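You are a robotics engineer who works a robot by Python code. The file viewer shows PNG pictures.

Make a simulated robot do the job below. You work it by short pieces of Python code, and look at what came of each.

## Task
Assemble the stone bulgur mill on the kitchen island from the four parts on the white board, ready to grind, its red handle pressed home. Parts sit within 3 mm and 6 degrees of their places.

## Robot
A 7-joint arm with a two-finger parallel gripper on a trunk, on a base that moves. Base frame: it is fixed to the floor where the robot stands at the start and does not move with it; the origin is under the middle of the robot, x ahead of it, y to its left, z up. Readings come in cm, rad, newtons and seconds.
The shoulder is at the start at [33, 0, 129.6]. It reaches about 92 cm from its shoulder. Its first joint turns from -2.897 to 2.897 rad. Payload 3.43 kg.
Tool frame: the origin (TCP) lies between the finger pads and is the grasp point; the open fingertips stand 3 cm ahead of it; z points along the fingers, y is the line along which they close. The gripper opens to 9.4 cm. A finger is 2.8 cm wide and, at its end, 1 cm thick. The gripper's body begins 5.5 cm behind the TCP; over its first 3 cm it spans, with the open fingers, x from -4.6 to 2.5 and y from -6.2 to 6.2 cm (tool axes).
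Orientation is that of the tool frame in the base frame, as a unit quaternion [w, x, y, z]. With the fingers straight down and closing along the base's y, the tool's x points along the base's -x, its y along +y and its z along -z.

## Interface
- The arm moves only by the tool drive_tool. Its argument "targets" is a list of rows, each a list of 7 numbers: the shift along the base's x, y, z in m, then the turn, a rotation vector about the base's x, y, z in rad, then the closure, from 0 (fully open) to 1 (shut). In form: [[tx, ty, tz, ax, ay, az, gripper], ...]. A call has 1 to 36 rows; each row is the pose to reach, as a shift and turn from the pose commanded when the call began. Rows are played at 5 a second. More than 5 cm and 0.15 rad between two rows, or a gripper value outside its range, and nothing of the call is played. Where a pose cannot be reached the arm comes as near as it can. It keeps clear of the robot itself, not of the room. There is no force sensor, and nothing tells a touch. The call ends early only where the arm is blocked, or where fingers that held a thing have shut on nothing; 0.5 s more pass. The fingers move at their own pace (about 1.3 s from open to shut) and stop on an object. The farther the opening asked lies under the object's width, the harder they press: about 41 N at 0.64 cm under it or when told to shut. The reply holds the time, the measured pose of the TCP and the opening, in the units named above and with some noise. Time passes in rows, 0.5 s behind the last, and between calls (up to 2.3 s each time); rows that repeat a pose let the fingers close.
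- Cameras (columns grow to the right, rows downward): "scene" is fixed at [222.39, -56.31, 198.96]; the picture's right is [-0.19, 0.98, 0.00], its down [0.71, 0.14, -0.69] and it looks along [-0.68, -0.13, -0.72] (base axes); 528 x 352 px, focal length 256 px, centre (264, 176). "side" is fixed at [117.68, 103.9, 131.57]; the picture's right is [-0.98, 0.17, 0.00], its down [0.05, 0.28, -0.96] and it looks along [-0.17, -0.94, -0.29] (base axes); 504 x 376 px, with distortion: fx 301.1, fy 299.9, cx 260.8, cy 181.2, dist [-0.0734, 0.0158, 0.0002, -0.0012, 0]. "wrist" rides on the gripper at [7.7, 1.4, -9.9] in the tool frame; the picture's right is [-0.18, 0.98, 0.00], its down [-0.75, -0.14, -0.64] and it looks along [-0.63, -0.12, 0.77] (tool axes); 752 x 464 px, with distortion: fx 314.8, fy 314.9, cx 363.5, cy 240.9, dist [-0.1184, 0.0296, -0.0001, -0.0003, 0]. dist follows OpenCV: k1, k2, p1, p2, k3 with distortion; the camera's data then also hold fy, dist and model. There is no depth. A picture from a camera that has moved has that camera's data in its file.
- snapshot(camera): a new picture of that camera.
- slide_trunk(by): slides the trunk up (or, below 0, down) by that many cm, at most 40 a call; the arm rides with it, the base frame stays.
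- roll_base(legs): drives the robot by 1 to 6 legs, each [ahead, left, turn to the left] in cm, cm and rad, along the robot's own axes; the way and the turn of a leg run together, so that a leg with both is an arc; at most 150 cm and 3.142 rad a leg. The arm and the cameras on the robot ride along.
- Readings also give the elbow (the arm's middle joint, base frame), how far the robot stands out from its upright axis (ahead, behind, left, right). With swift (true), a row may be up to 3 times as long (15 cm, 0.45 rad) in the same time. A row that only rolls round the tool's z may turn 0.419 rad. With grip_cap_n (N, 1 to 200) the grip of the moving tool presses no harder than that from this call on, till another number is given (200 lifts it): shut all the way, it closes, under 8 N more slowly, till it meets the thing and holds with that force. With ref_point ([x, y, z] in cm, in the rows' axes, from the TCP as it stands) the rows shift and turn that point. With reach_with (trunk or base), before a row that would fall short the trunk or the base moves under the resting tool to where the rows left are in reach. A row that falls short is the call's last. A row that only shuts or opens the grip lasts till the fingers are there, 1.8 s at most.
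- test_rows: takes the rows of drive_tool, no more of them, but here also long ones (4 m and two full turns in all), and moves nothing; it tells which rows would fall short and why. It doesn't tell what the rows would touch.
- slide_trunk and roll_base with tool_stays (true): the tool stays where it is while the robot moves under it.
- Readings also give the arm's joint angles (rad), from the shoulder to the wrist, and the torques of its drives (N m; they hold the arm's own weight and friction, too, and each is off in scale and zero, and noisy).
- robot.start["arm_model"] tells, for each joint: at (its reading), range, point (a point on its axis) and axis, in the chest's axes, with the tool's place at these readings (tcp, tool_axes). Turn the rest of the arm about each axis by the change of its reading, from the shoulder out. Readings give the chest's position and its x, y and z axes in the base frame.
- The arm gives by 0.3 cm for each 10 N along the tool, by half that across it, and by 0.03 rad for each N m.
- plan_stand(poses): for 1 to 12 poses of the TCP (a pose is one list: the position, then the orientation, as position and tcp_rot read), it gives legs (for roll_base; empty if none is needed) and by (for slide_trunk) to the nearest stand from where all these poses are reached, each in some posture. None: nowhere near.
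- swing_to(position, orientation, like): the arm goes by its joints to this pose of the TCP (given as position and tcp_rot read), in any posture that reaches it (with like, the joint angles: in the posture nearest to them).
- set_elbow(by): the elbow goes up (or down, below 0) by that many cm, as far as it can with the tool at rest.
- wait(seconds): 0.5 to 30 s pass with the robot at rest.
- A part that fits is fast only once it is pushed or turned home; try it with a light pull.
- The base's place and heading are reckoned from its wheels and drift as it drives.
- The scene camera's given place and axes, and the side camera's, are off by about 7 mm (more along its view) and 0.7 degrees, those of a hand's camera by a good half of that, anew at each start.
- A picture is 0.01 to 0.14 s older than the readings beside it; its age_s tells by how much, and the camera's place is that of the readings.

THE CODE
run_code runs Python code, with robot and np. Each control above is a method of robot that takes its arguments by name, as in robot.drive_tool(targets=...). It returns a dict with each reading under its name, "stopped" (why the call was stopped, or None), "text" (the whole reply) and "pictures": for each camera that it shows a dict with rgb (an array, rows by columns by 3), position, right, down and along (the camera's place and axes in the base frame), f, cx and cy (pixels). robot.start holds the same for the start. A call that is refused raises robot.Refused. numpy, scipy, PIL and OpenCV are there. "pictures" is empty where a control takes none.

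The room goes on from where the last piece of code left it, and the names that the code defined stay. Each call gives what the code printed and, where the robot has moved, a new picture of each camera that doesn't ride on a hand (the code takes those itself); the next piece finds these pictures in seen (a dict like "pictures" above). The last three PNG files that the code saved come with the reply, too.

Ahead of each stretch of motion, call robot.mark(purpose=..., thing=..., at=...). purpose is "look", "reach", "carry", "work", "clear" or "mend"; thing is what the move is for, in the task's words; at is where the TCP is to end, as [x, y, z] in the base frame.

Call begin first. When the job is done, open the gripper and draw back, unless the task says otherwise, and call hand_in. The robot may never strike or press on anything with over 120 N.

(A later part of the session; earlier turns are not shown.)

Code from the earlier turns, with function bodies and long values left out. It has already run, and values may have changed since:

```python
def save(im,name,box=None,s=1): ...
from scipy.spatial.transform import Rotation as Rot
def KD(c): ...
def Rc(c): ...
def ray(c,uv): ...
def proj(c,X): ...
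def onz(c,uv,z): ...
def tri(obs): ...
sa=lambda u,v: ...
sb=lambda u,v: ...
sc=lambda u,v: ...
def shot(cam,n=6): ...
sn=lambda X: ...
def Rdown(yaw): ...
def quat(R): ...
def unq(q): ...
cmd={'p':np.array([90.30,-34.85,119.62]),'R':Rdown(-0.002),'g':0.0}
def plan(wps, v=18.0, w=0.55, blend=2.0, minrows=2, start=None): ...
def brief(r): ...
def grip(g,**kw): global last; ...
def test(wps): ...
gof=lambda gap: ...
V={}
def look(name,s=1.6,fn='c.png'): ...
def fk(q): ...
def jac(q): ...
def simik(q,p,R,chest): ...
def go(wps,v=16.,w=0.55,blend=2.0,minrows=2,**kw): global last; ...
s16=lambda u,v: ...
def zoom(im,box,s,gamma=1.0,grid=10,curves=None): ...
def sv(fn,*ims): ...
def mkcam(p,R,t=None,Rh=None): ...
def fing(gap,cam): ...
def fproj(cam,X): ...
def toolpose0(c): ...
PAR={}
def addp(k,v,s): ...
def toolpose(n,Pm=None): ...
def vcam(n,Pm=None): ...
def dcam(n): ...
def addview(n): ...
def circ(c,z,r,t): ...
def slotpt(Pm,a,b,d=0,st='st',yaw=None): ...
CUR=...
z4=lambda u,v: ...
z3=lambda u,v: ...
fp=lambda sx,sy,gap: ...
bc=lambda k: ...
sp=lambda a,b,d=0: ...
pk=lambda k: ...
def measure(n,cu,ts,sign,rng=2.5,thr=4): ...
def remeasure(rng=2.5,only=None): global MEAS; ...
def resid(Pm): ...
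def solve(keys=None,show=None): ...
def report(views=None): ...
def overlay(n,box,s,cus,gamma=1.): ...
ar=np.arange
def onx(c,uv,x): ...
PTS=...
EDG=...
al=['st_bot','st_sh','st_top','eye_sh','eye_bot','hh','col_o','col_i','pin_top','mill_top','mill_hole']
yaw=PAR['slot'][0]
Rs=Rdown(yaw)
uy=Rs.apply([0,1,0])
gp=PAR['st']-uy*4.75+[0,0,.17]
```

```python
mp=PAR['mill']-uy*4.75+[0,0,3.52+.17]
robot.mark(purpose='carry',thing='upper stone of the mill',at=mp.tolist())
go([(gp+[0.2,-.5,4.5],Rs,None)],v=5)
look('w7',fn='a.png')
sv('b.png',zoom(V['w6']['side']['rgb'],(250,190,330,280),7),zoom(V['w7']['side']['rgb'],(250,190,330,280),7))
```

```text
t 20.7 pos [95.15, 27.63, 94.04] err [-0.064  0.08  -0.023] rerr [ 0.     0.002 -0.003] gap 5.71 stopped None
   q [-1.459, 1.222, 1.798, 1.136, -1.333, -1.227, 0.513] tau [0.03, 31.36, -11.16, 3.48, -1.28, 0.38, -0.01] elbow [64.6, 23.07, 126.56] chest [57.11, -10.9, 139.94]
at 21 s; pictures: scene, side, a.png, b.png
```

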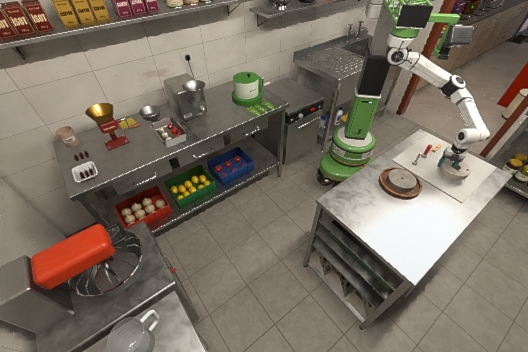

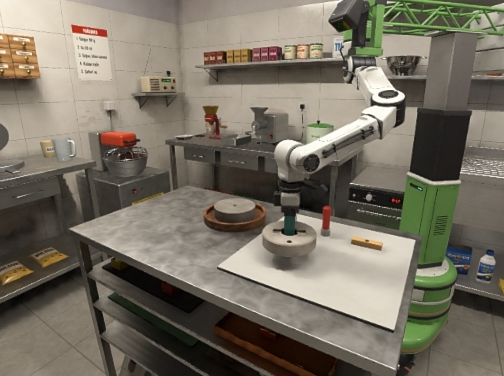

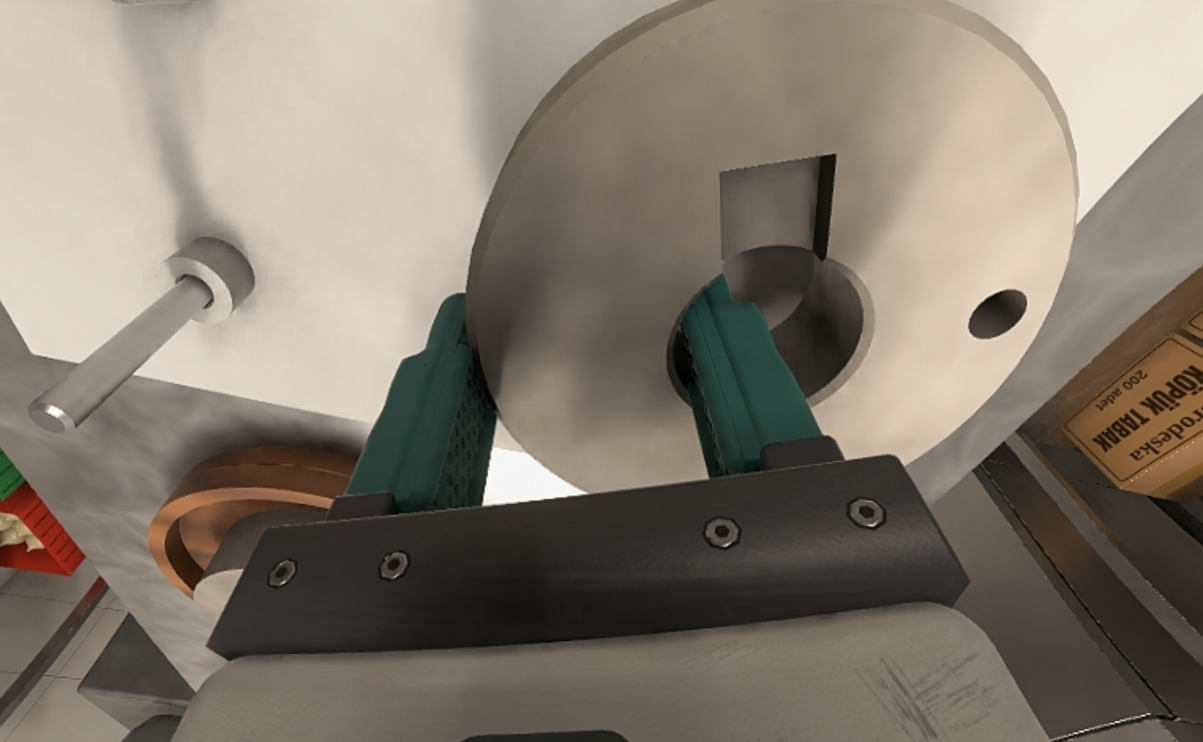

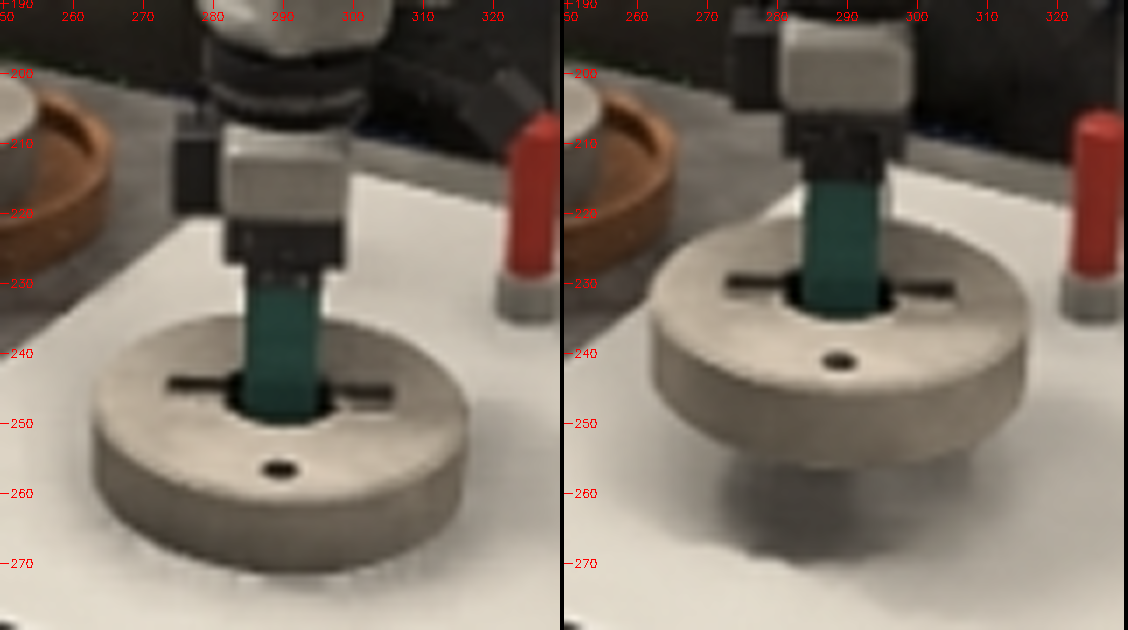

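```python
d=(gp-mp)*[1,1,0];d/=np.linalg.norm(d)
go([(gp-d*6+[0,0,7.6],Rs,None),(mp+d*13.5+[0,0,2.8],Rs,None)],v=12)
look('w8',fn='a.png')
```

```text
t 23.5 pos [102.17, 9.58, 96.99] err [-0.12   0.063 -0.253] rerr [ 0.     0.002 -0.003] gap 5.71 stopped None
   q [-1.225, 1.232, 1.78, 1.412, -1.258, -1.321, 0.01] tau [-0.43, 29.15, -12.13, 4.6, -1.19, 0.04, -0.04] elbow [72.12, 20.61, 126.73] chest [57.17, -10.95, 139.85]
at 23 s; pictures: scene, side, a.png
```

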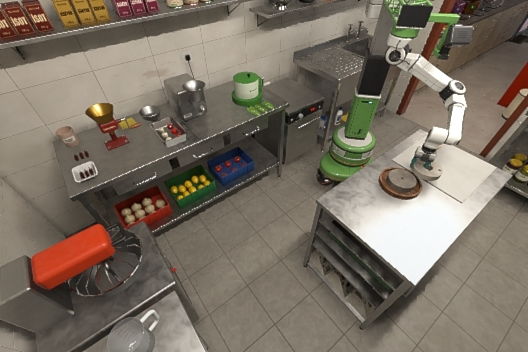

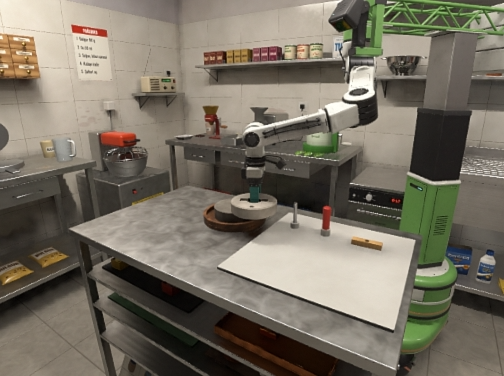

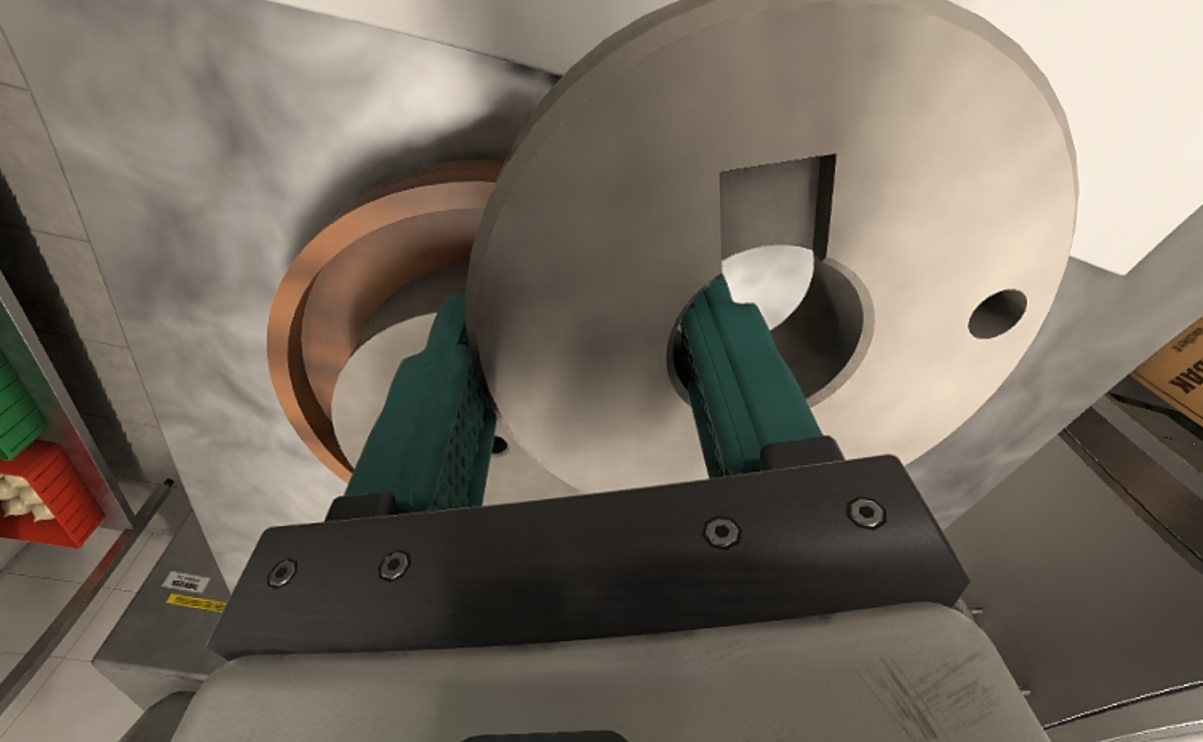

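```python
def toolpose(n,Pm=None):
    Pm=Pm or PAR
    if n.startswith('tool'): return np.zeros(3),Rot.identity()
    p,R=toolpose0(V[n]);d=Pm['v_'+n];return p+d[:3],Rot.from_rotvec(d[3:])*R
for n in('w6','w7','w8'): addview(n)
V['tool8']={'rgb':V['w8']['rgb']}
FL=np.diag([-1.,1,-1])
def held(k,P,X): return P[k][:3]+Rot.from_rotvec(P[k][3:]).apply(np.atleast_2d(X)@FL)
addp('hs',[0,4.7,.17,0,0,0],np.array([.5,.5,.5,.01,.01,.05]))
O=[0,0]
CUR.update(h_sh=lambda P,t:held('hs',P,circ(O,-P['stR'][2],P['stR'][0],t)),h_top=lambda P,t:held('hs',P,circ(O,0,P['stR'][1],t)),
 h_eye=lambda P,t:held('hs',P,circ(O,-P['eye'][2],P['eye'][0],t)),h_eyeb=lambda P,t:held('hs',P,circ(O,P['zb'][0]+P['stbz'][1]-P['st'][2],P['eye'][0],t)),
 h_eyef=lambda P,t:held('hs',P,circ(O,-P['slot'][3],P['eye'][0],t)),
 h_hh=lambda P,t:held('hs',P,circ([0,np.linalg.norm(P['hh'][:2]-P['st'][:2])],0,P['hh'][2],t)),
 tray_o=lambda P,t:circ(P['mill'],P['tray'][0],P['tray'][1],t),tray_i=lambda P,t:circ(P['mill'],P['tray'][0],P['tray'][2],t))
c1,c3=dcam('w1'),dcam('w3')
for z in(87.5,88,88.5): print(z,[round(np.linalg.norm(onz(c,uv,z)[:2]-PAR['mill'][:2]),2) for c,uv in[(c3,(435,162)),(c3,(337,245)),(c1,(590,223)),(c1,(547,180)),(c1,(703,120)),(c3,(435,171)),(c3,(344,245)),(c1,(590,218.5)),(c1,(554,180)),(c1,(695,120))]])
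addp('tray',[88.1,11,9.9],1)
PTS+=[('tool8',lambda P:held('hs',P,[-P['slot'][1],-P['slot'][2],0])[0],s16(720,172),.6),('tool8',lambda P:held('hs',P,[-P['slot'][1],P['slot'][2],0])[0],s16(837.5,153),.6),
('tool8',lambda P:held('hs',P,[0,np.linalg.norm(P['hh'][:2]-P['st'][:2]),0])[0],s16(998,314),.7),('w8',bc('bc2'),s16(1124,275),.8),('w7',pk('pin'),s16(46,418),.8),('w7',bc('bc1'),s16(32,353),1)]
solve(['hs','v_w8','v_w7'],['hs'])
hl=['h_sh','h_top','h_eye','h_eyeb','h_hh'];ml=['tray_o','tray_i','mill_top','mill_hole']
sv('a.png',overlay('tool8',(280,0,700,330),3,hl));sv('b.png',overlay('w8',(150,80,370,330),4,ml));sv('c.png',overlay('w1',(530,70,710,230),3,ml),overlay('w3',(330,140,510,310),3,ml))
```

```text
87.5 [np.float64(11.01), np.float64(11.41), np.float64(12.06), np.float64(11.06), np.float64(12.08), np.float64(9.94), np.float64(10.51), np.float64(11.05), np.float64(9.95), np.float64(11.07)]
88 [np.float64(11.25), np.float64(11.34), np.float64(11.66), np.float64(11.3), np.float64(11.69), np.float64(10.2), np.float64(10.45), np.float64(10.68), np.float64(10.19), np.float64(10.71)]
88.5 [np.float64(11.5), np.float64(11.29), np.float64(11.27), np.float64(11.54), np.float64(11.31), np.float64(10.46), np.float64(10.41), np.float64(10.33), np.float64(10.44), np.float64(10.38)]
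hs [-0.0627, 4.7835, 0.2436, 0.0022, 0.0009, -0.0059] +- [0.035, 0.039, 0.087, 0.009, 0.009, 0.004]
at 23 s; pictures: a.png, b.png, c.png
```

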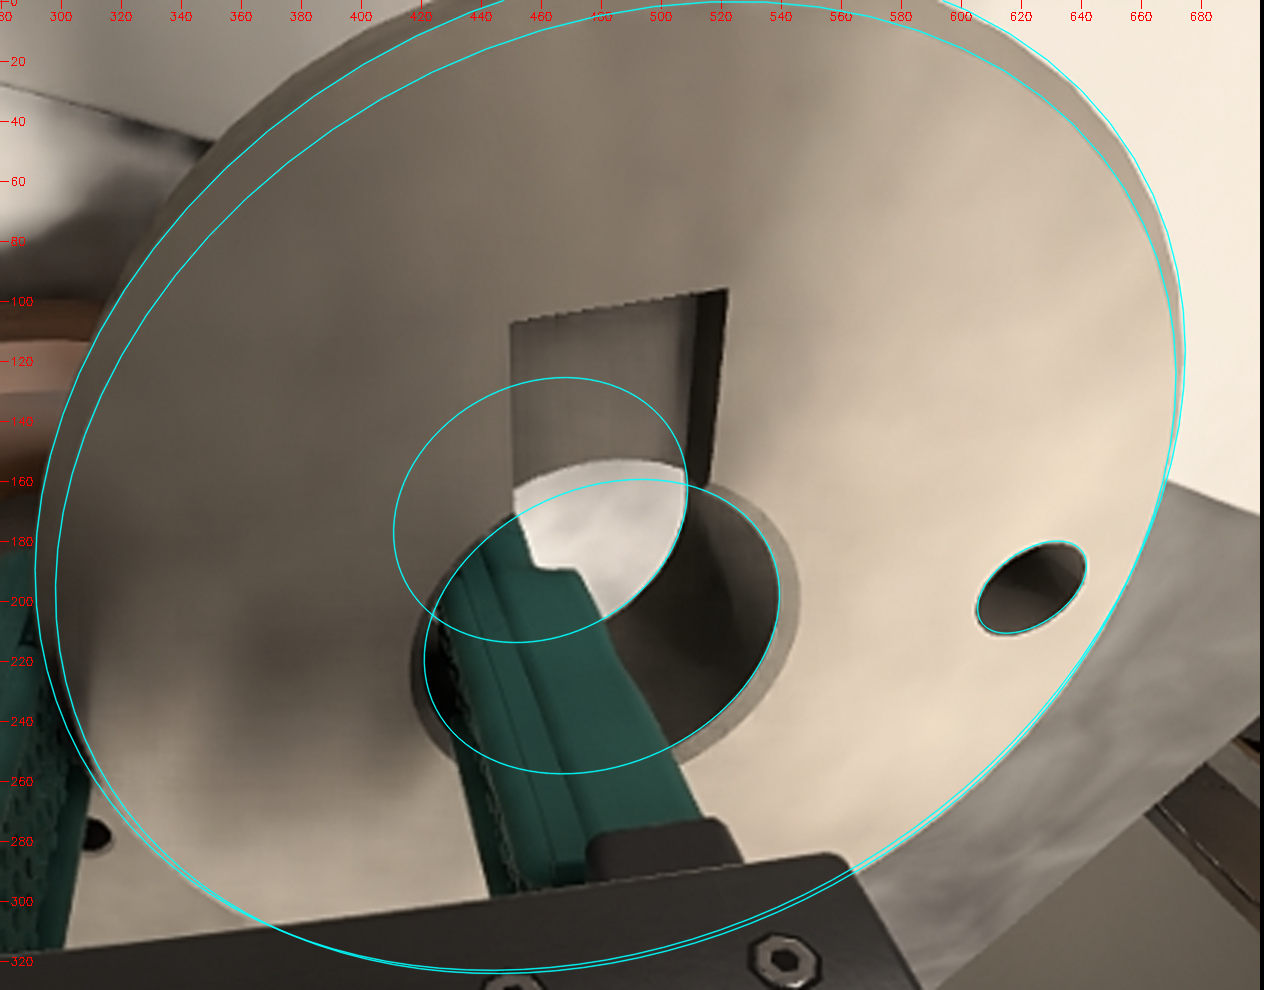

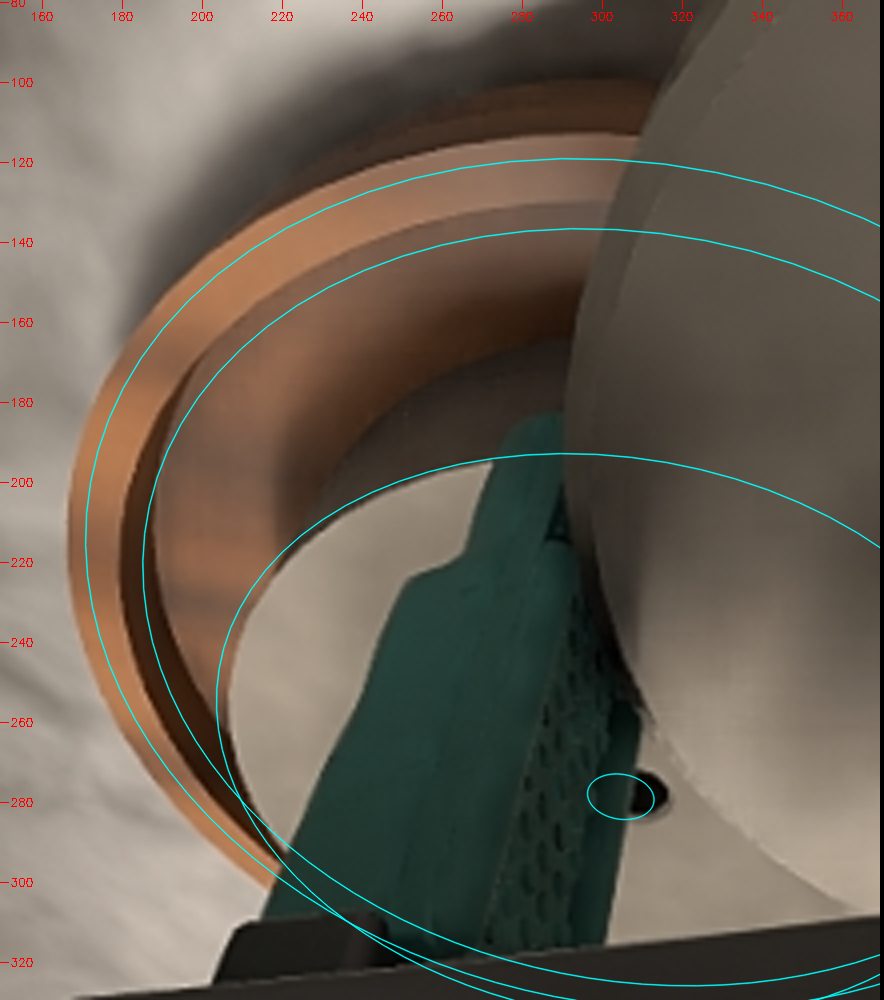

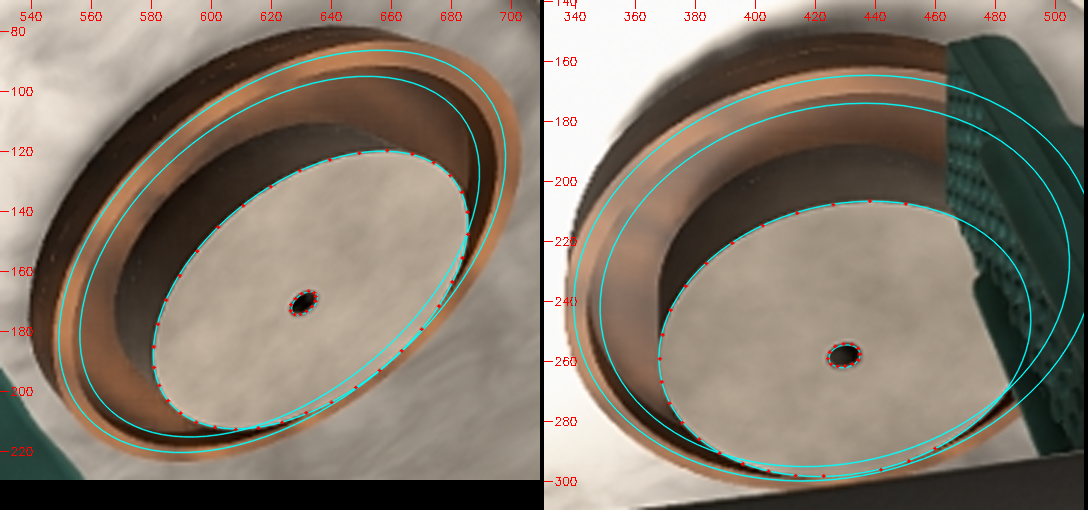

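```python
PAR['tray'][:]=[88.38,11.42,10.42]
PTS+=[('w8',lambda P:CUR['mill_hole'](P,[60])[0],(316.6,279.5),.7)]
solve(['v_w8','mill','v_w1','v_w2','v_w3','bc2'],['v_w8','mill'])
PTS.pop()
EDG+=[('tool8','h_sh',np.r_[ar(55,150,6),ar(305,325,6)],0),('tool8','h_eye',np.r_[ar(50,125,8),ar(265,300,8)],1),('tool8','h_eyeb',ar(50,110,8),-1),('tool8','h_eyef',ar(155,205,8),-1),('tool8','h_hh',ar(0,360,20),1),
('w8','mill_top',ar(215,300,7),-1),('w8','mill_hole',ar(-10,140,20),1),('w8','tray_o',ar(200,240,6),-1),('w8','tray_o',ar(255,310,6),1),('w8','tray_i',ar(255,310,6),1),
('w1','tray_o',ar(170,300,12),-1),('w1','tray_i',np.r_[ar(-30,20,10),ar(90,150,10)],1),('w2','tray_o',ar(160,250,12),-1),('w2','tray_i',ar(70,140,10),1),('w3','tray_o',ar(175,250,10),-1),('w3','tray_i',ar(275,345,10),1),
('w4','tray_o',np.r_[ar(110,160,8),ar(185,220,8)],-1),('w5','tray_o',ar(150,195,8),-1),('w7','tray_o',ar(145,195,8),-1),('w7','col_o',ar(50,190,12),-1),('w7','col_i',ar(20,210,15),1)]
for it in range(3):
    remeasure(2.5 if it==0 else 1.5);solve(show='all' if it==2 else None)
report()
sv('b.png',overlay('w8',(150,80,370,330),4,ml));sv('c.png',overlay('w4',(190,190,410,330),3,ml),overlay('w7',(80,270,240,400),3,ml))
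```

```text
v_w8 [-0.0321, -0.0274, -0.0119, -0.0002, 0.0003, -0.0003] +- [0.044, 0.044, 0.042, 0.001, 0.001, 0.001]
mill [108.5122, 1.5306, 90.7438] +- [0.036, 0.021, 0.045]
he [0.1538, 0.04, 0.1672, -0.0016, -0.0034, 0.0004] +- [0.069, 0.025, 0.112, 0.001, 0.001, 0.001]
v_w1 [-0.0285, -0.0233, -0.0178, -0.0004, 0.0005, 0.0005] +- [0.044, 0.044, 0.045, 0.001, 0.001, 0.001]
v_w2 [0.0223, -0.0203, 0.0093, -0.0004, -0.0012, -0.0008] +- [0.04, 0.04, 0.044, 0.001, 0.001, 0.001]
v_w3 [0.0343, 0.0763, 0.0199, 0.0013, -0.0013, -0.0005] +- [0.031, 0.033, 0.034, 0.001, 0.001, 0.001]
v_w4 [0.0678, 0.0239, -0.0079, -0.0017, -0.0003, 0.0004] +- [0.027, 0.028, 0.032, 0.001, 0.001, 0.001]
zb [85.8041] +- [0.123]
st [96.2935, 32.5964, 89.3925] +- [0.071, 0.048, 0.113]
stR [7.5101, 7.2067, 0.2756] +- [0.015, 0.016, 0.013]
eye [2.3952, 2.45, 0.2045] +- [0.006, 0.5, 0.016]
slot [-0.2719, 4.5538, 1.163, 0.7967] +- [0.003, 0.014, 0.01, 0.022]
hh [97.8601, 38.1996, 0.7249] +- [0.074, 0.057, 0.004]
mill [108.6665, 1.63, 90.5538] +- [0.069, 0.04, 0.113]
millR [7.4966, 0.6364] +- [0.012, 0.01]
tray [88.1939, 11.4914, 10.4742] +- [0.114, 0.018, 0.02]
pin [89.1971, 13.6829, 94.8076] +- [0.069, 0.042, 0.114]
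pinR [0.5] +- [0.2]
col [89.2501, 13.68, 87.6158, 1.4724, 0.7592] +- [0.067, 0.036, 0.111, 0.008, 0.006]
bc1 [87.5168, 0.6429] +- [0.076, 0.061]
bc2 [116.4649, 33.2649] +- [0.125, 0.117]
fing [1.3726, 0.0392, 2.9942] +- [0.022, 0.033, 0.049]
stbz [0.1833, -0.0242] +- [0.062, 0.063]
v_w5 [-0.0609, -0.007, -0.0316, 0.0012, 0.0003, -0.0003] +- [0.032, 0.035, 0.031, 0.001, 0.001, 0.001]
v_w6 [0.0, 0.0, 0.0, 0.0, 0.0, 0.0] +- [0.05, 0.05, 0.05, 0.002, 0.002, 0.002]
v_w7 [-0.026, 0.0139, 0.0363, -0.0012, 0.0007, 0.0001] +- [0.033, 0.037, 0.037, 0.001, 0.001, 0.001]
v_w8 [-0.0083, -0.0643, -0.0096, 0.0016, 0.0001, 0.0001] +- [0.033, 0.038, 0.035, 0.001, 0.001, 0.001]
hs [-0.0752, 4.7365, 0.222, 0.004, -0.011, -0.0027] +- [0.065, 0.022, 0.111, 0.002, 0.003, 0.002]
pts [('tool', [0.2, -2.0]), ('w3', [0.3, 0.6]), ('w4', [0.1, -1.2]), ('w4', [-0.9, -0.1])]
[('w1', 'mill_top', 36, -0.01, 0.19), ('w2', 'mill_top', 20, 0.02, 0.21), ('w3', 'mill_top', 23, -0.0, 0.2), ('w1', 'mill_hole', 12, 0.09, 0.29), ('w2', 'mill_hole', 12, 0.19, 0.29), ('w3', 'mill_hole', 12, -0.04, 0.32), ('w4', 'st_bot', 15, 0.01, 0.13), ('w4', 'st_sh', 15, -0.07, 0.12), ('w4', 'st_top', 11, 0.06, 0.11), ('w4', 'st_sh', 12, -0.16, 0.27), ('w3', 'st_bot', 12, -0.15, 0.51), ('w3', 'st_sh', 10, -0.07, 0.05), ('w3', 'st_sh', 6, -0.13, 0.21), ('w4', 'eye_sh', 10, -0.03, 0.09), ('w4', 'eye_bot', 10, -0.03, 0.12), ('w4', 'eye_fl', 9, 0.11, 0.13), ('w3', 'eye_sh', 4, 0.06, 0.05), ('w3', 'eye_fl', 4, 0.14, 0.13), ('w4', 'hh', 18, 0.1, 0.08), ('w4', 'col_o', 12, -0.04, 0.1), ('w4', 'col_i', 15, -0.07, 0.16), ('w3', 'col_o', 12, 0.0, 0.11), ('w3', 'col_i', 14, 0.04, 0.11), ('w5', 'st_sh', 17, 0.15, 0.18), ('w5', 'st_top', 9, -0.05, 0.1), ('w5', 'st_bot', 4, -0.23, 0.45), ('w5', 'eye_sh', 12, -0.09, 0.13), ('w5', 'eye_bot',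 9, 0.02, 0.19), ('w5', 'hh', 18, -0.02, 0.11), ('w5', 'col_o', 10, 0.01, 0.1), ('w5', 'col_i', 13, -0.01, 0.12), ('tool8', 'h_sh', 18, -0.11, 0.43), ('tool8', 'h_eye', 15, -0.01, 0.17), ('tool8', 'h_eyeb', 8, 0.06, 0.23), ('tool8', 'h_eyef', 7, 0.05, 0.05), ('tool8', 'h_hh', 18, -0.01, 0.14), ('w8', 'mill_top', 8, -0.07, 0.32), ('w8', 'mill_hole', 8, -0.18, 0.35), ('w8', 'tray_o', 4, -0.01, 0.04), ('w8', 'tray_i', 4, -0.44, 0.55), ('w1', 'tray_o', 11, 0.04, 0.11), ('w1', 'tray_i', 11, 0.11, 0.12), ('w2', 'tray_o', 7, 0.05, 0.36), ('w2', 'tray_i', 7, -0.02, 0.06), ('w3', 'tray_o', 7, -0.04, 0.07), ('w3', 'tray_i', 7, 0.03, 0.06), ('w4', 'tray_o', 9, -0.03, 0.07), ('w5', 'tray_o', 6, 0.13, 0.15), ('w7', 'tray_o', 6, -0.06, 0.09), ('w7', 'col_o', 10, 0.02, 0.13), ('w7', 'col_i', 13, 0.04, 0.11)]
at 23 s; pictures: b.png, c.png
```

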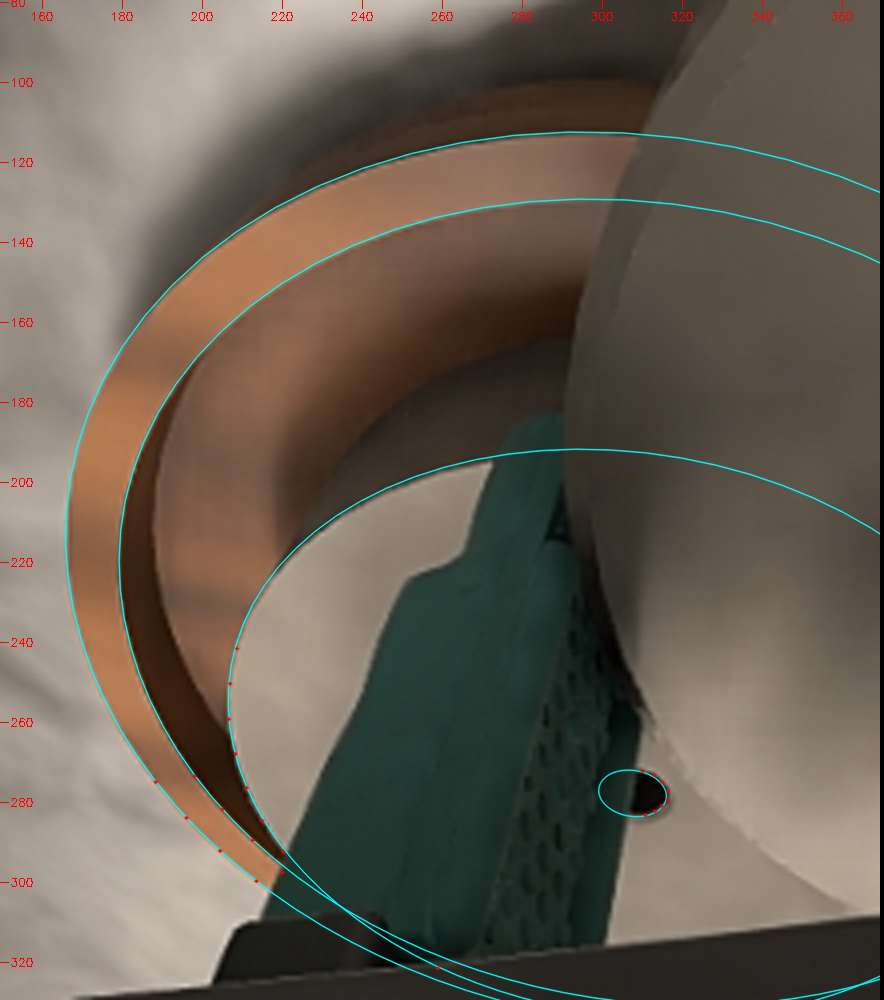

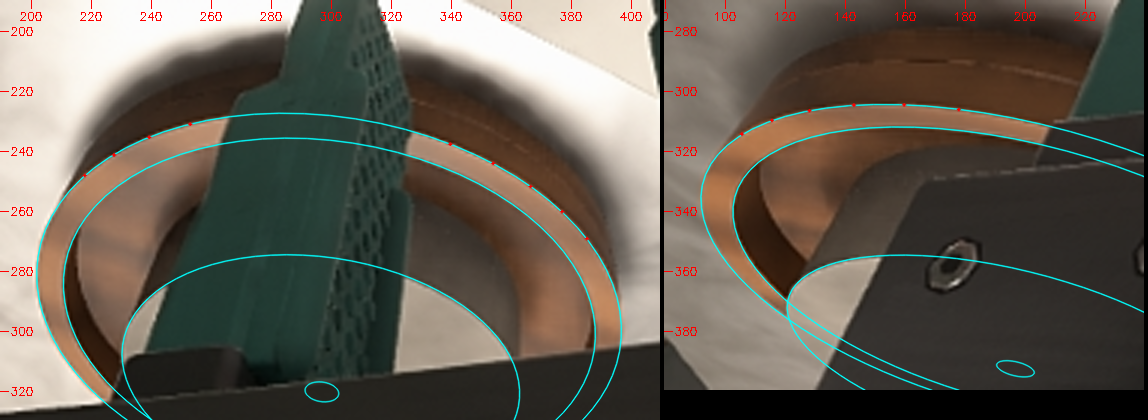

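```python
EDG[:]=[e for e in EDG if e[0]!='w8']
EDG+=[('w8','mill_top',ar(175,275,7),-1),('w8','mill_hole',ar(60,140,20),1),('w8','tray_o',ar(162,215,6),-1),('w8','tray_o',ar(225,278,6),1),('w8','tray_i',ar(218,275,6),1),('w8','tray_i',ar(165,205,6),1)]
addp('millT',[0,0],.004)
for it in range(2):
    remeasure(2.0 if it==0 else 1.5);solve(show=['he','mill','millR','tray','hs','v_w8','zb','st','stbz'] if it==1 else None)
report(['w8'])
def stone_tcp(R):
    bot=held('hs',PAR,[0,0,-3.55])[0]
    return PAR['mill']-R.apply(bot)
mp=stone_tcp(Rs);print(mp)
robot.mark(purpose='carry',thing='upper stone of the mill',at=mp.tolist())
go([(mp+d*1.5+[0,0,2.2],Rs,None),(mp+[0,0,.8],Rs,None)],v=9,blend=1)
look('w9',fn='a.png')
```

```text
he [0.1631, 0.0392, 0.1806, -0.0014, -0.0044, 0.0002] +- [0.068, 0.025, 0.112, 0.001, 0.001, 0.001]
zb [85.8045] +- [0.123]
st [96.3033, 32.5951, 89.3921] +- [0.071, 0.048, 0.113]
mill [108.6861, 1.6303, 90.5775] +- [0.069, 0.039, 0.113]
millR [7.4947, 0.6385] +- [0.011, 0.011]
tray [88.1988, 11.4903, 10.4824] +- [0.113, 0.015, 0.015]
stbz [0.1817, -0.0247] +- [0.062, 0.063]
v_w8 [-0.0367, -0.0659, -0.0422, 0.0012, -0.0008, -0.0002] +- [0.03, 0.035, 0.036, 0.001, 0.001, 0.001]
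hs [-0.0761, 4.7363, 0.2291, 0.0041, -0.0118, -0.0031] +- [0.065, 0.022, 0.111, 0.002, 0.003, 0.002]
pts [('tool', [0.2, -2.0]), ('w3', [0.3, 0.7]), ('w4', [0.1, -1.2]), ('w4', [-0.9, -0.1])]
[('w8', 'mill_top', 13, 0.04, 0.24), ('w8', 'mill_hole', 4, -0.63, 0.29), ('w8', 'tray_o', 6, -0.1, 0.06), ('w8', 'tray_o', 9, 0.02, 0.06), ('w8', 'tray_i', 10, -0.05, 0.07), ('w8', 'tray_i', 7, 0.0, 0.13)]
[107.304  -2.886  94.356]
t 26.4 pos [107.28, -3.11, 95.11] err [-0.024 -0.224 -0.046] rerr [ 0.     0.    -0.003] gap 5.71 stopped None
   q [-0.929, 1.175, 1.74, 1.325, -1.216, -1.321, -0.202] tau [0.6, 29.06, -11.57, 4.6, -1.25, -0.06, 0.07] elbow [80.52, 14.15, 124.94] chest [57.17, -10.96, 139.84]
at 26 s; pictures: scene, side, a.png
```

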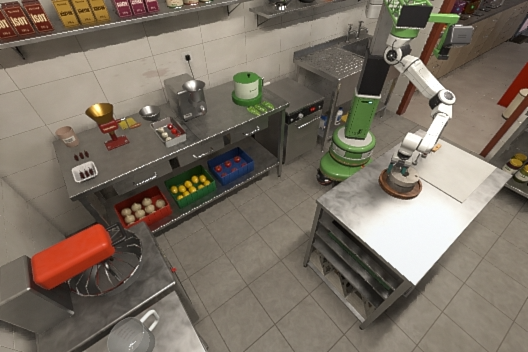

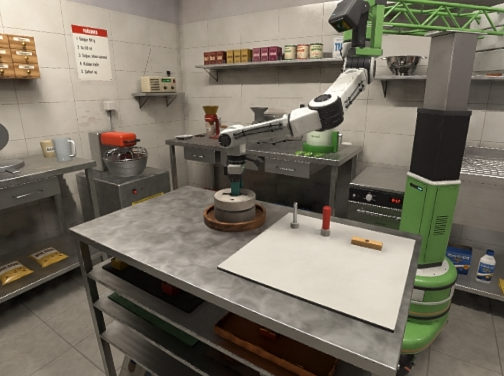

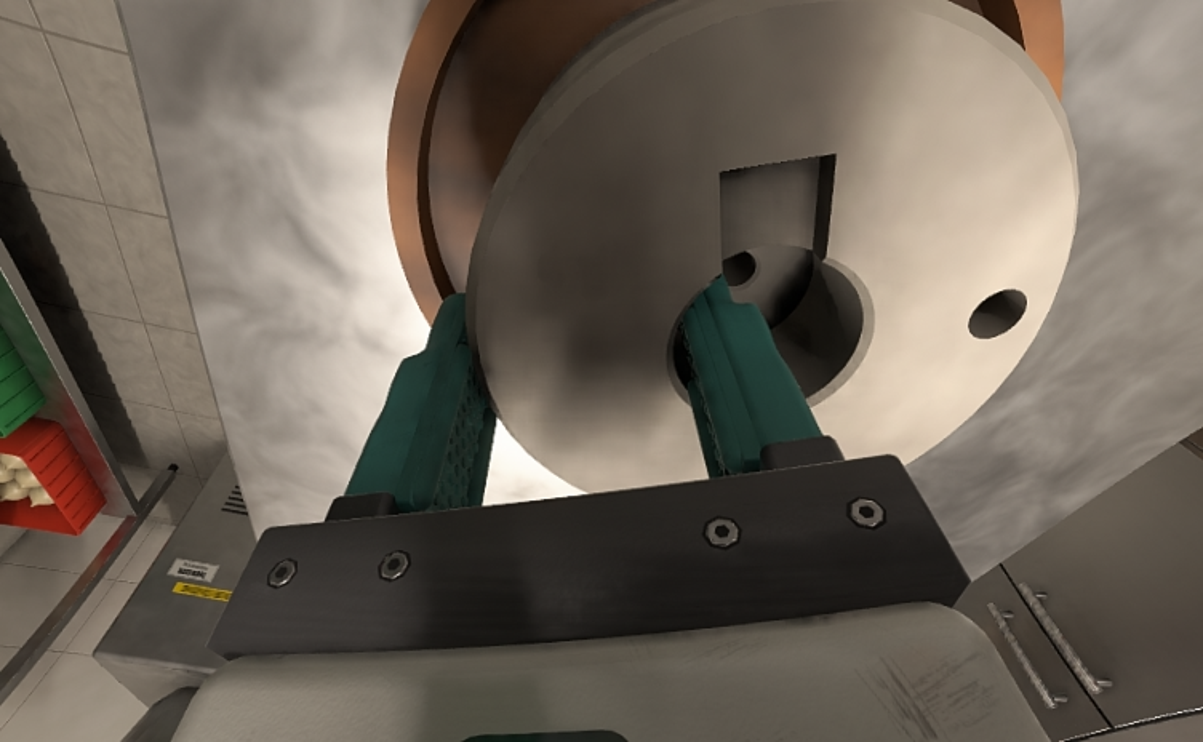

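```python
addview('w9')
addp('mh',[.65,.15,.8],.1)
CUR['mill_hole']=lambda P,t:circ(P['mill'],P['mill'][2]-P['mh'][1],P['mh'][0],t)
CUR['mill_cham']=lambda P,t:circ(P['mill'],P['mill'][2],P['mh'][2],t)
PTS[:]=[p for p in PTS if not(p[3]==.4 and p[0] in('w1','w2','w3'))]
def vis(n,cu,test,step=4):
    t=ar(0,360,step);q=fproj(vcam(n),CUR[cu](PAR,t));return t[[bool(test(*p)) for p in q]]
EDG+=[('w9','tray_o',vis('w9','tray_o',lambda u,v:(u<300 and 5<v<190) or (u>640 and 5<v<45)),1),('w9','tray_i',vis('w9','tray_i',lambda u,v:(u<320 and 5<v<175) or (u>600 and 4<v<22)),1),('w9','mill_hole',vis('w9','mill_hole',lambda u,v:u>456,20),1)]
for it in range(2):
    remeasure(3.0 if it==0 else 1.5,only=['w9'] if it==0 else None);solve(show=['he','mill','mh','tray','hs','v_w9','zb','st','stbz'] if it==1 else None)
report(['w9','w8'])
p,R=toolpose('w9');bot=p+R.apply(held('hs',PAR,[0,0,-3.55])[0]);top=p+R.apply(held('hs',PAR,[0,0,0])[0])
print('bot',bot-PAR['mill'],'top',top-PAR['mill'],'tool-cmd',p-cmd['p'],(R*cmd['R'].inv()).as_rotvec())
sv('a.png',overlay('w9',(230,0,690,230),2.5,ml));sv('b.png',overlay('w9',(435,140,520,215),10,['mill_hole','mill_cham'],.6))
sv('c.png',zoom(V['w9']['side']['rgb'],(195,165,280,240),10))
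```

```text
he [0.1809, 0.0402, 0.1646, -0.0014, -0.0047, 0.0001] +- [0.067, 0.024, 0.11, 0.001, 0.001, 0.001]
zb [85.8335] +- [0.122]
st [96.3033, 32.5919, 89.4119] +- [0.071, 0.048, 0.112]
mill [108.6925, 1.6281, 90.6448] +- [0.065, 0.037, 0.111]
tray [88.2427, 11.5006, 10.4909] +- [0.111, 0.014, 0.014]
stbz [0.1716, -0.0323] +- [0.062, 0.062]
hs [-0.0622, 4.7372, 0.2123, 0.0041, -0.0119, -0.0032] +- [0.065, 0.022, 0.109, 0.002, 0.003, 0.002]
v_w9 [-0.0444, 0.0369, -0.0683, 0.0005, 0.0002, 0.0002] +- [0.029, 0.029, 0.03, 0.001, 0.001, 0.001]
mh [0.6291, 0.1091, 0.8] +- [0.007, 0.016, 0.1]
pts [('tool', [0.2, -2.0]), ('w4', [0.1, -1.2]), ('w4', [-0.9, -0.1])]
[('w8', 'mill_top', 13, 0.06, 0.15), ('w8', 'mill_hole', 4, -0.21, 0.04), ('w8', 'tray_o', 6, -0.08, 0.08), ('w8', 'tray_o', 9, 0.02, 0.05), ('w8', 'tray_i', 10, -0.07, 0.06), ('w8', 'tray_i', 7, 0.01, 0.14), ('w9', 'tray_o', 14, -0.01, 0.1), ('w9', 'tray_i', 14, -0.02, 0.09), ('w9', 'mill_hole', 9, 0.02, 0.17)]
bot [-0.091 -0.179  0.709] top [-0.127 -0.152  4.259] tool-cmd [-0.085 -0.18  -0.038] [-0.     0.    -0.003]
at 26 s; pictures: a.png, b.png, c.png
```

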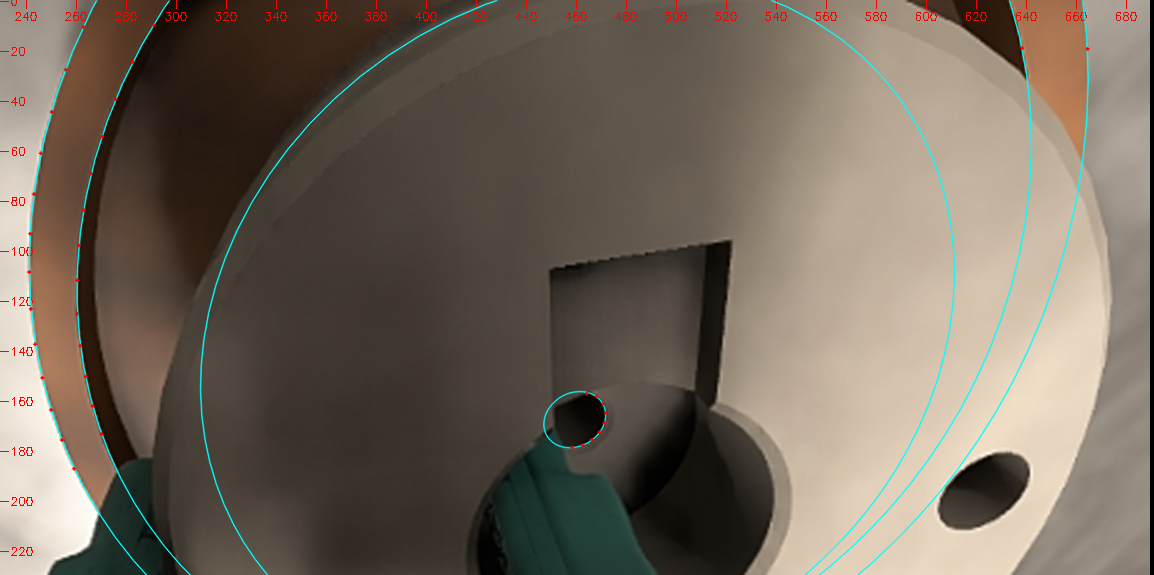

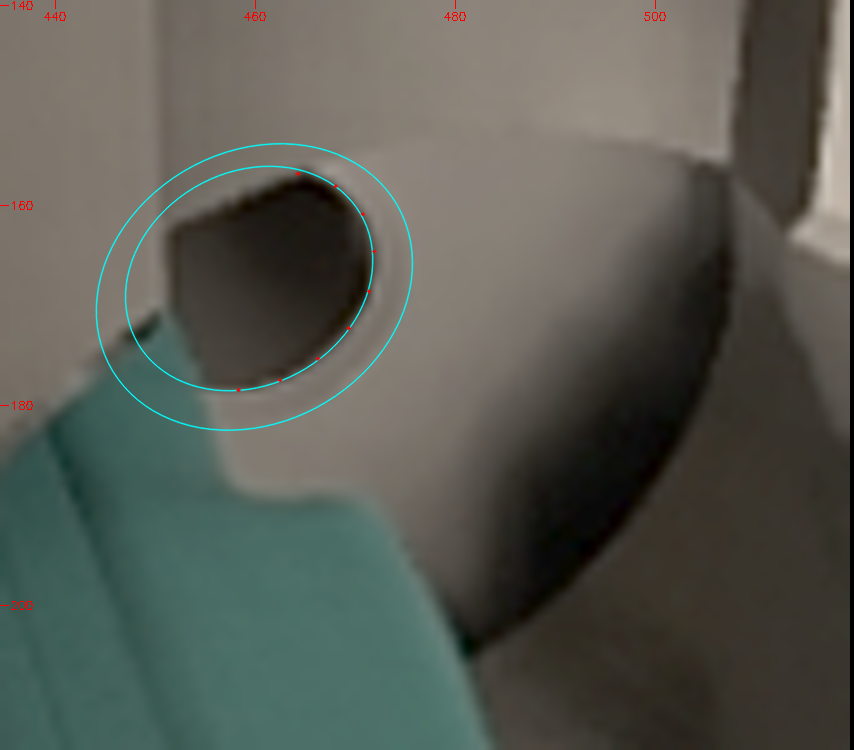

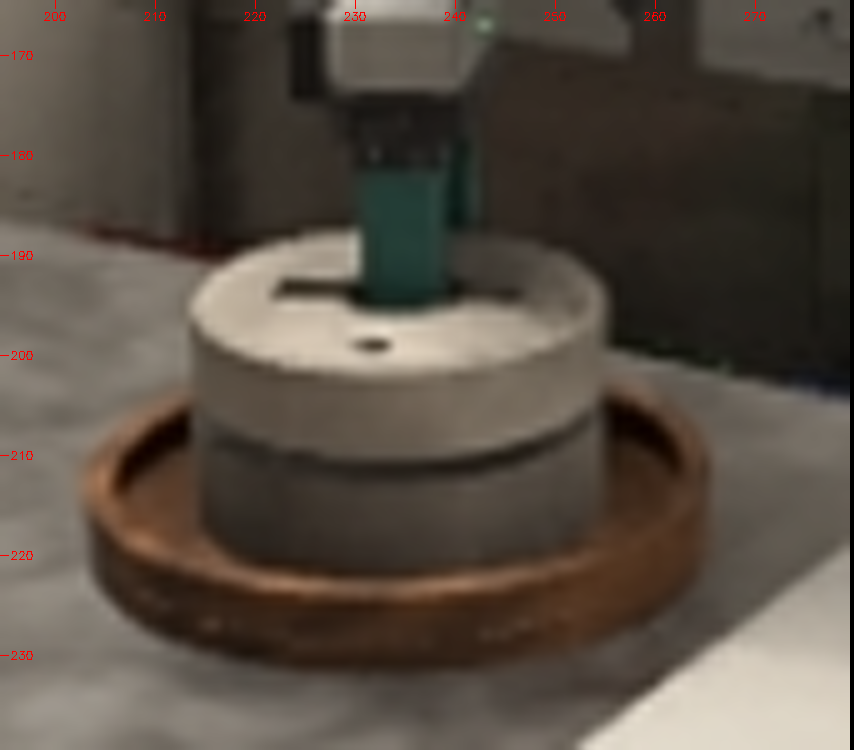

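```python
go([(cmd['p']+[.11,.165,-.52],Rs,None)],v=2,minrows=3)
def stone_check(n):
    look(n,fn='a.png');addview(n)
    EDG.extend([(n,'tray_o',vis(n,'tray_o',lambda u,v:(u<300 and 5<v<190) or (u>640 and 5<v<45),3),1),(n,'tray_i',vis(n,'tray_i',lambda u,v:(u<320 and 5<v<175) or (u>600 and 4<v<22),3),1),(n,'mill_hole',vis(n,'mill_hole',lambda u,v:u>458,20),1)])
    for it in range(2):
        remeasure(3.0 if it==0 else 1.5,only=[n]);solve(['v_'+n],['v_'+n] if it else None)
    report([n])
    p,R=toolpose(n);bot=p+R.apply(held('hs',PAR,[0,0,-3.55])[0]);top=p+R.apply(held('hs',PAR,[0,0,0])[0])
    print('bot',bot-PAR['mill'],'top',top-PAR['mill'],'tool-cmd',p-cmd['p'],(R*cmd['R'].inv()).as_rotvec())
stone_check('w10')
```

```text
t 28.0 pos [107.21, -2.82, 94.78] err [-0.204 -0.099  0.144] rerr [ 0.     0.002 -0.003] gap 5.71 stopped None
   q [-0.93, 1.169, 1.742, 1.312, -1.215, -1.316, -0.192] tau [-0.01, 28.84, -11.79, 5.09, -1.26, -0.18, -0.03] elbow [80.3, 14.19, 124.8] chest [57.17, -10.96, 139.85]
v_w10 [0.0216, 0.0665, -0.0925, 0.0006, -0.0002, 0.0] +- [0.013, 0.011, 0.011, 0.001, 0.001, 0.001]
pts [('tool', [0.2, -2.0]), ('w4', [0.1, -1.2]), ('w4', [-0.9, -0.1])]
[('w10', 'tray_o', 19, 0.0, 0.14), ('w10', 'tray_i', 18, -0.05, 0.14), ('w10', 'mill_hole', 8, -0.02, 0.08)]
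bot [-0.063  0.122  0.334] top [-0.097  0.145  3.883] tool-cmd [-0.163 -0.048  0.102] [ 0.001  0.001 -0.003]
at 28 s; pictures: scene, side, a.png
```

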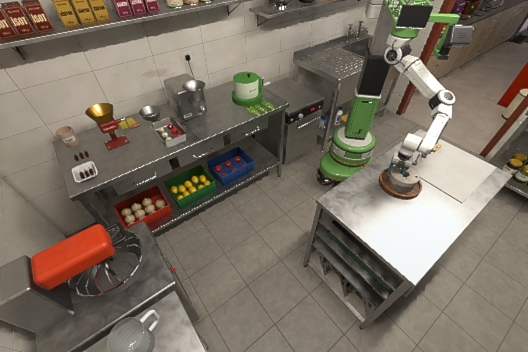

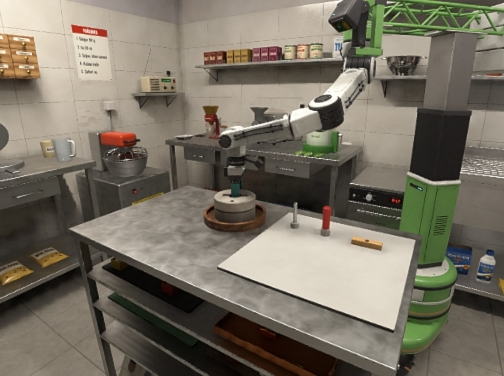

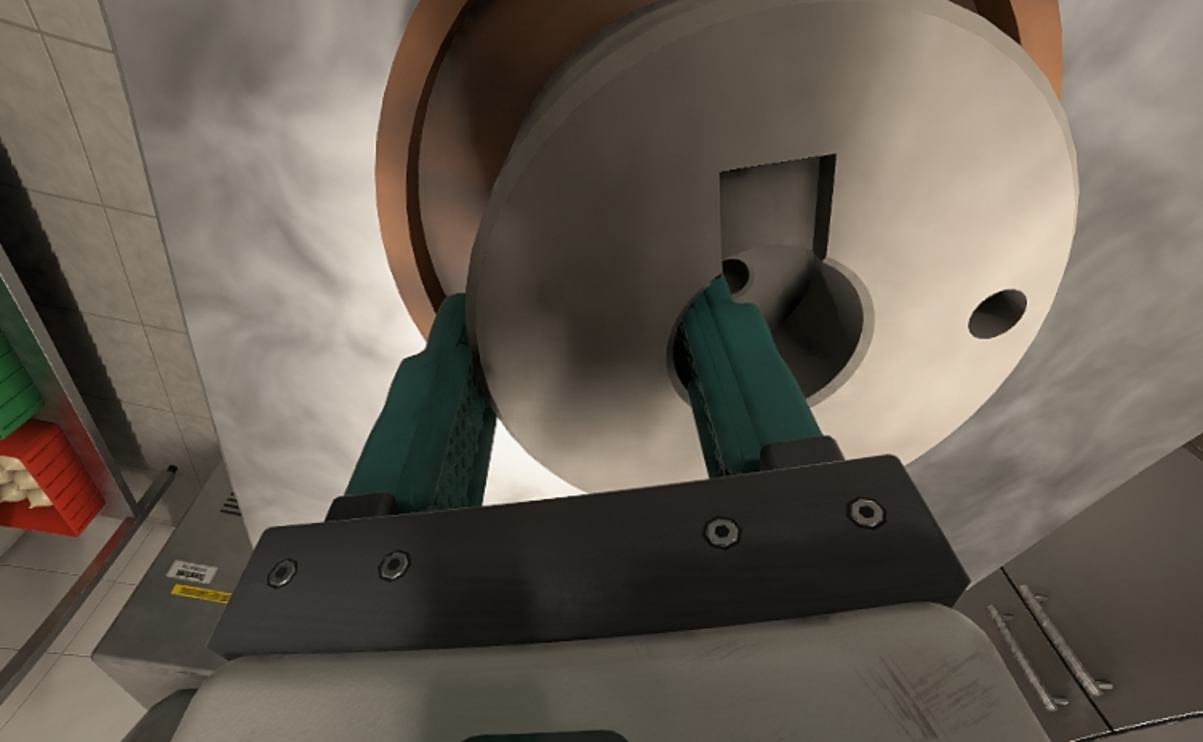

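```python
go([(cmd['p']+[.05,-.10,-.2],Rs,None),(cmd['p']+[.05,-.10,-.5],Rs,None)],v=1.2,blend=.05,minrows=4)
stone_check('w11')
```

```text
t 29.7 pos [107.4, -2.89, 94.39] err [-0.064 -0.069  0.254] rerr [ 0.006 -0.003 -0.003] gap 5.71 stopped None
   q [-0.92, 1.164, 1.74, 1.299, -1.206, -1.314, -0.188] tau [-1.24, 25.17, -10.0, 4.43, -1.24, 0.09, 0.18] elbow [80.47, 13.63, 125.04] chest [57.15, -10.96, 139.88]
v_w11 [-0.0044, 0.0061, -0.0347, -0.0002, 0.0002, 0.0] +- [0.013, 0.011, 0.011, 0.001, 0.001, 0.001]
pts [('tool', [0.2, -2.0]), ('w4', [0.1, -1.2]), ('w4', [-0.9, -0.1])]
[('w11', 'tray_o', 19, 0.03, 0.13), ('w11', 'tray_i', 17, -0.06, 0.15), ('w11', 'mill_hole', 8, -0.0, 0.05)]
bot [0.106 0.075 0.069] top [0.062 0.082 3.618] tool-cmd [-0.06  -0.011  0.313] [ 0.005 -0.002 -0.004]
at 30 s; pictures: scene, side, a.png
```

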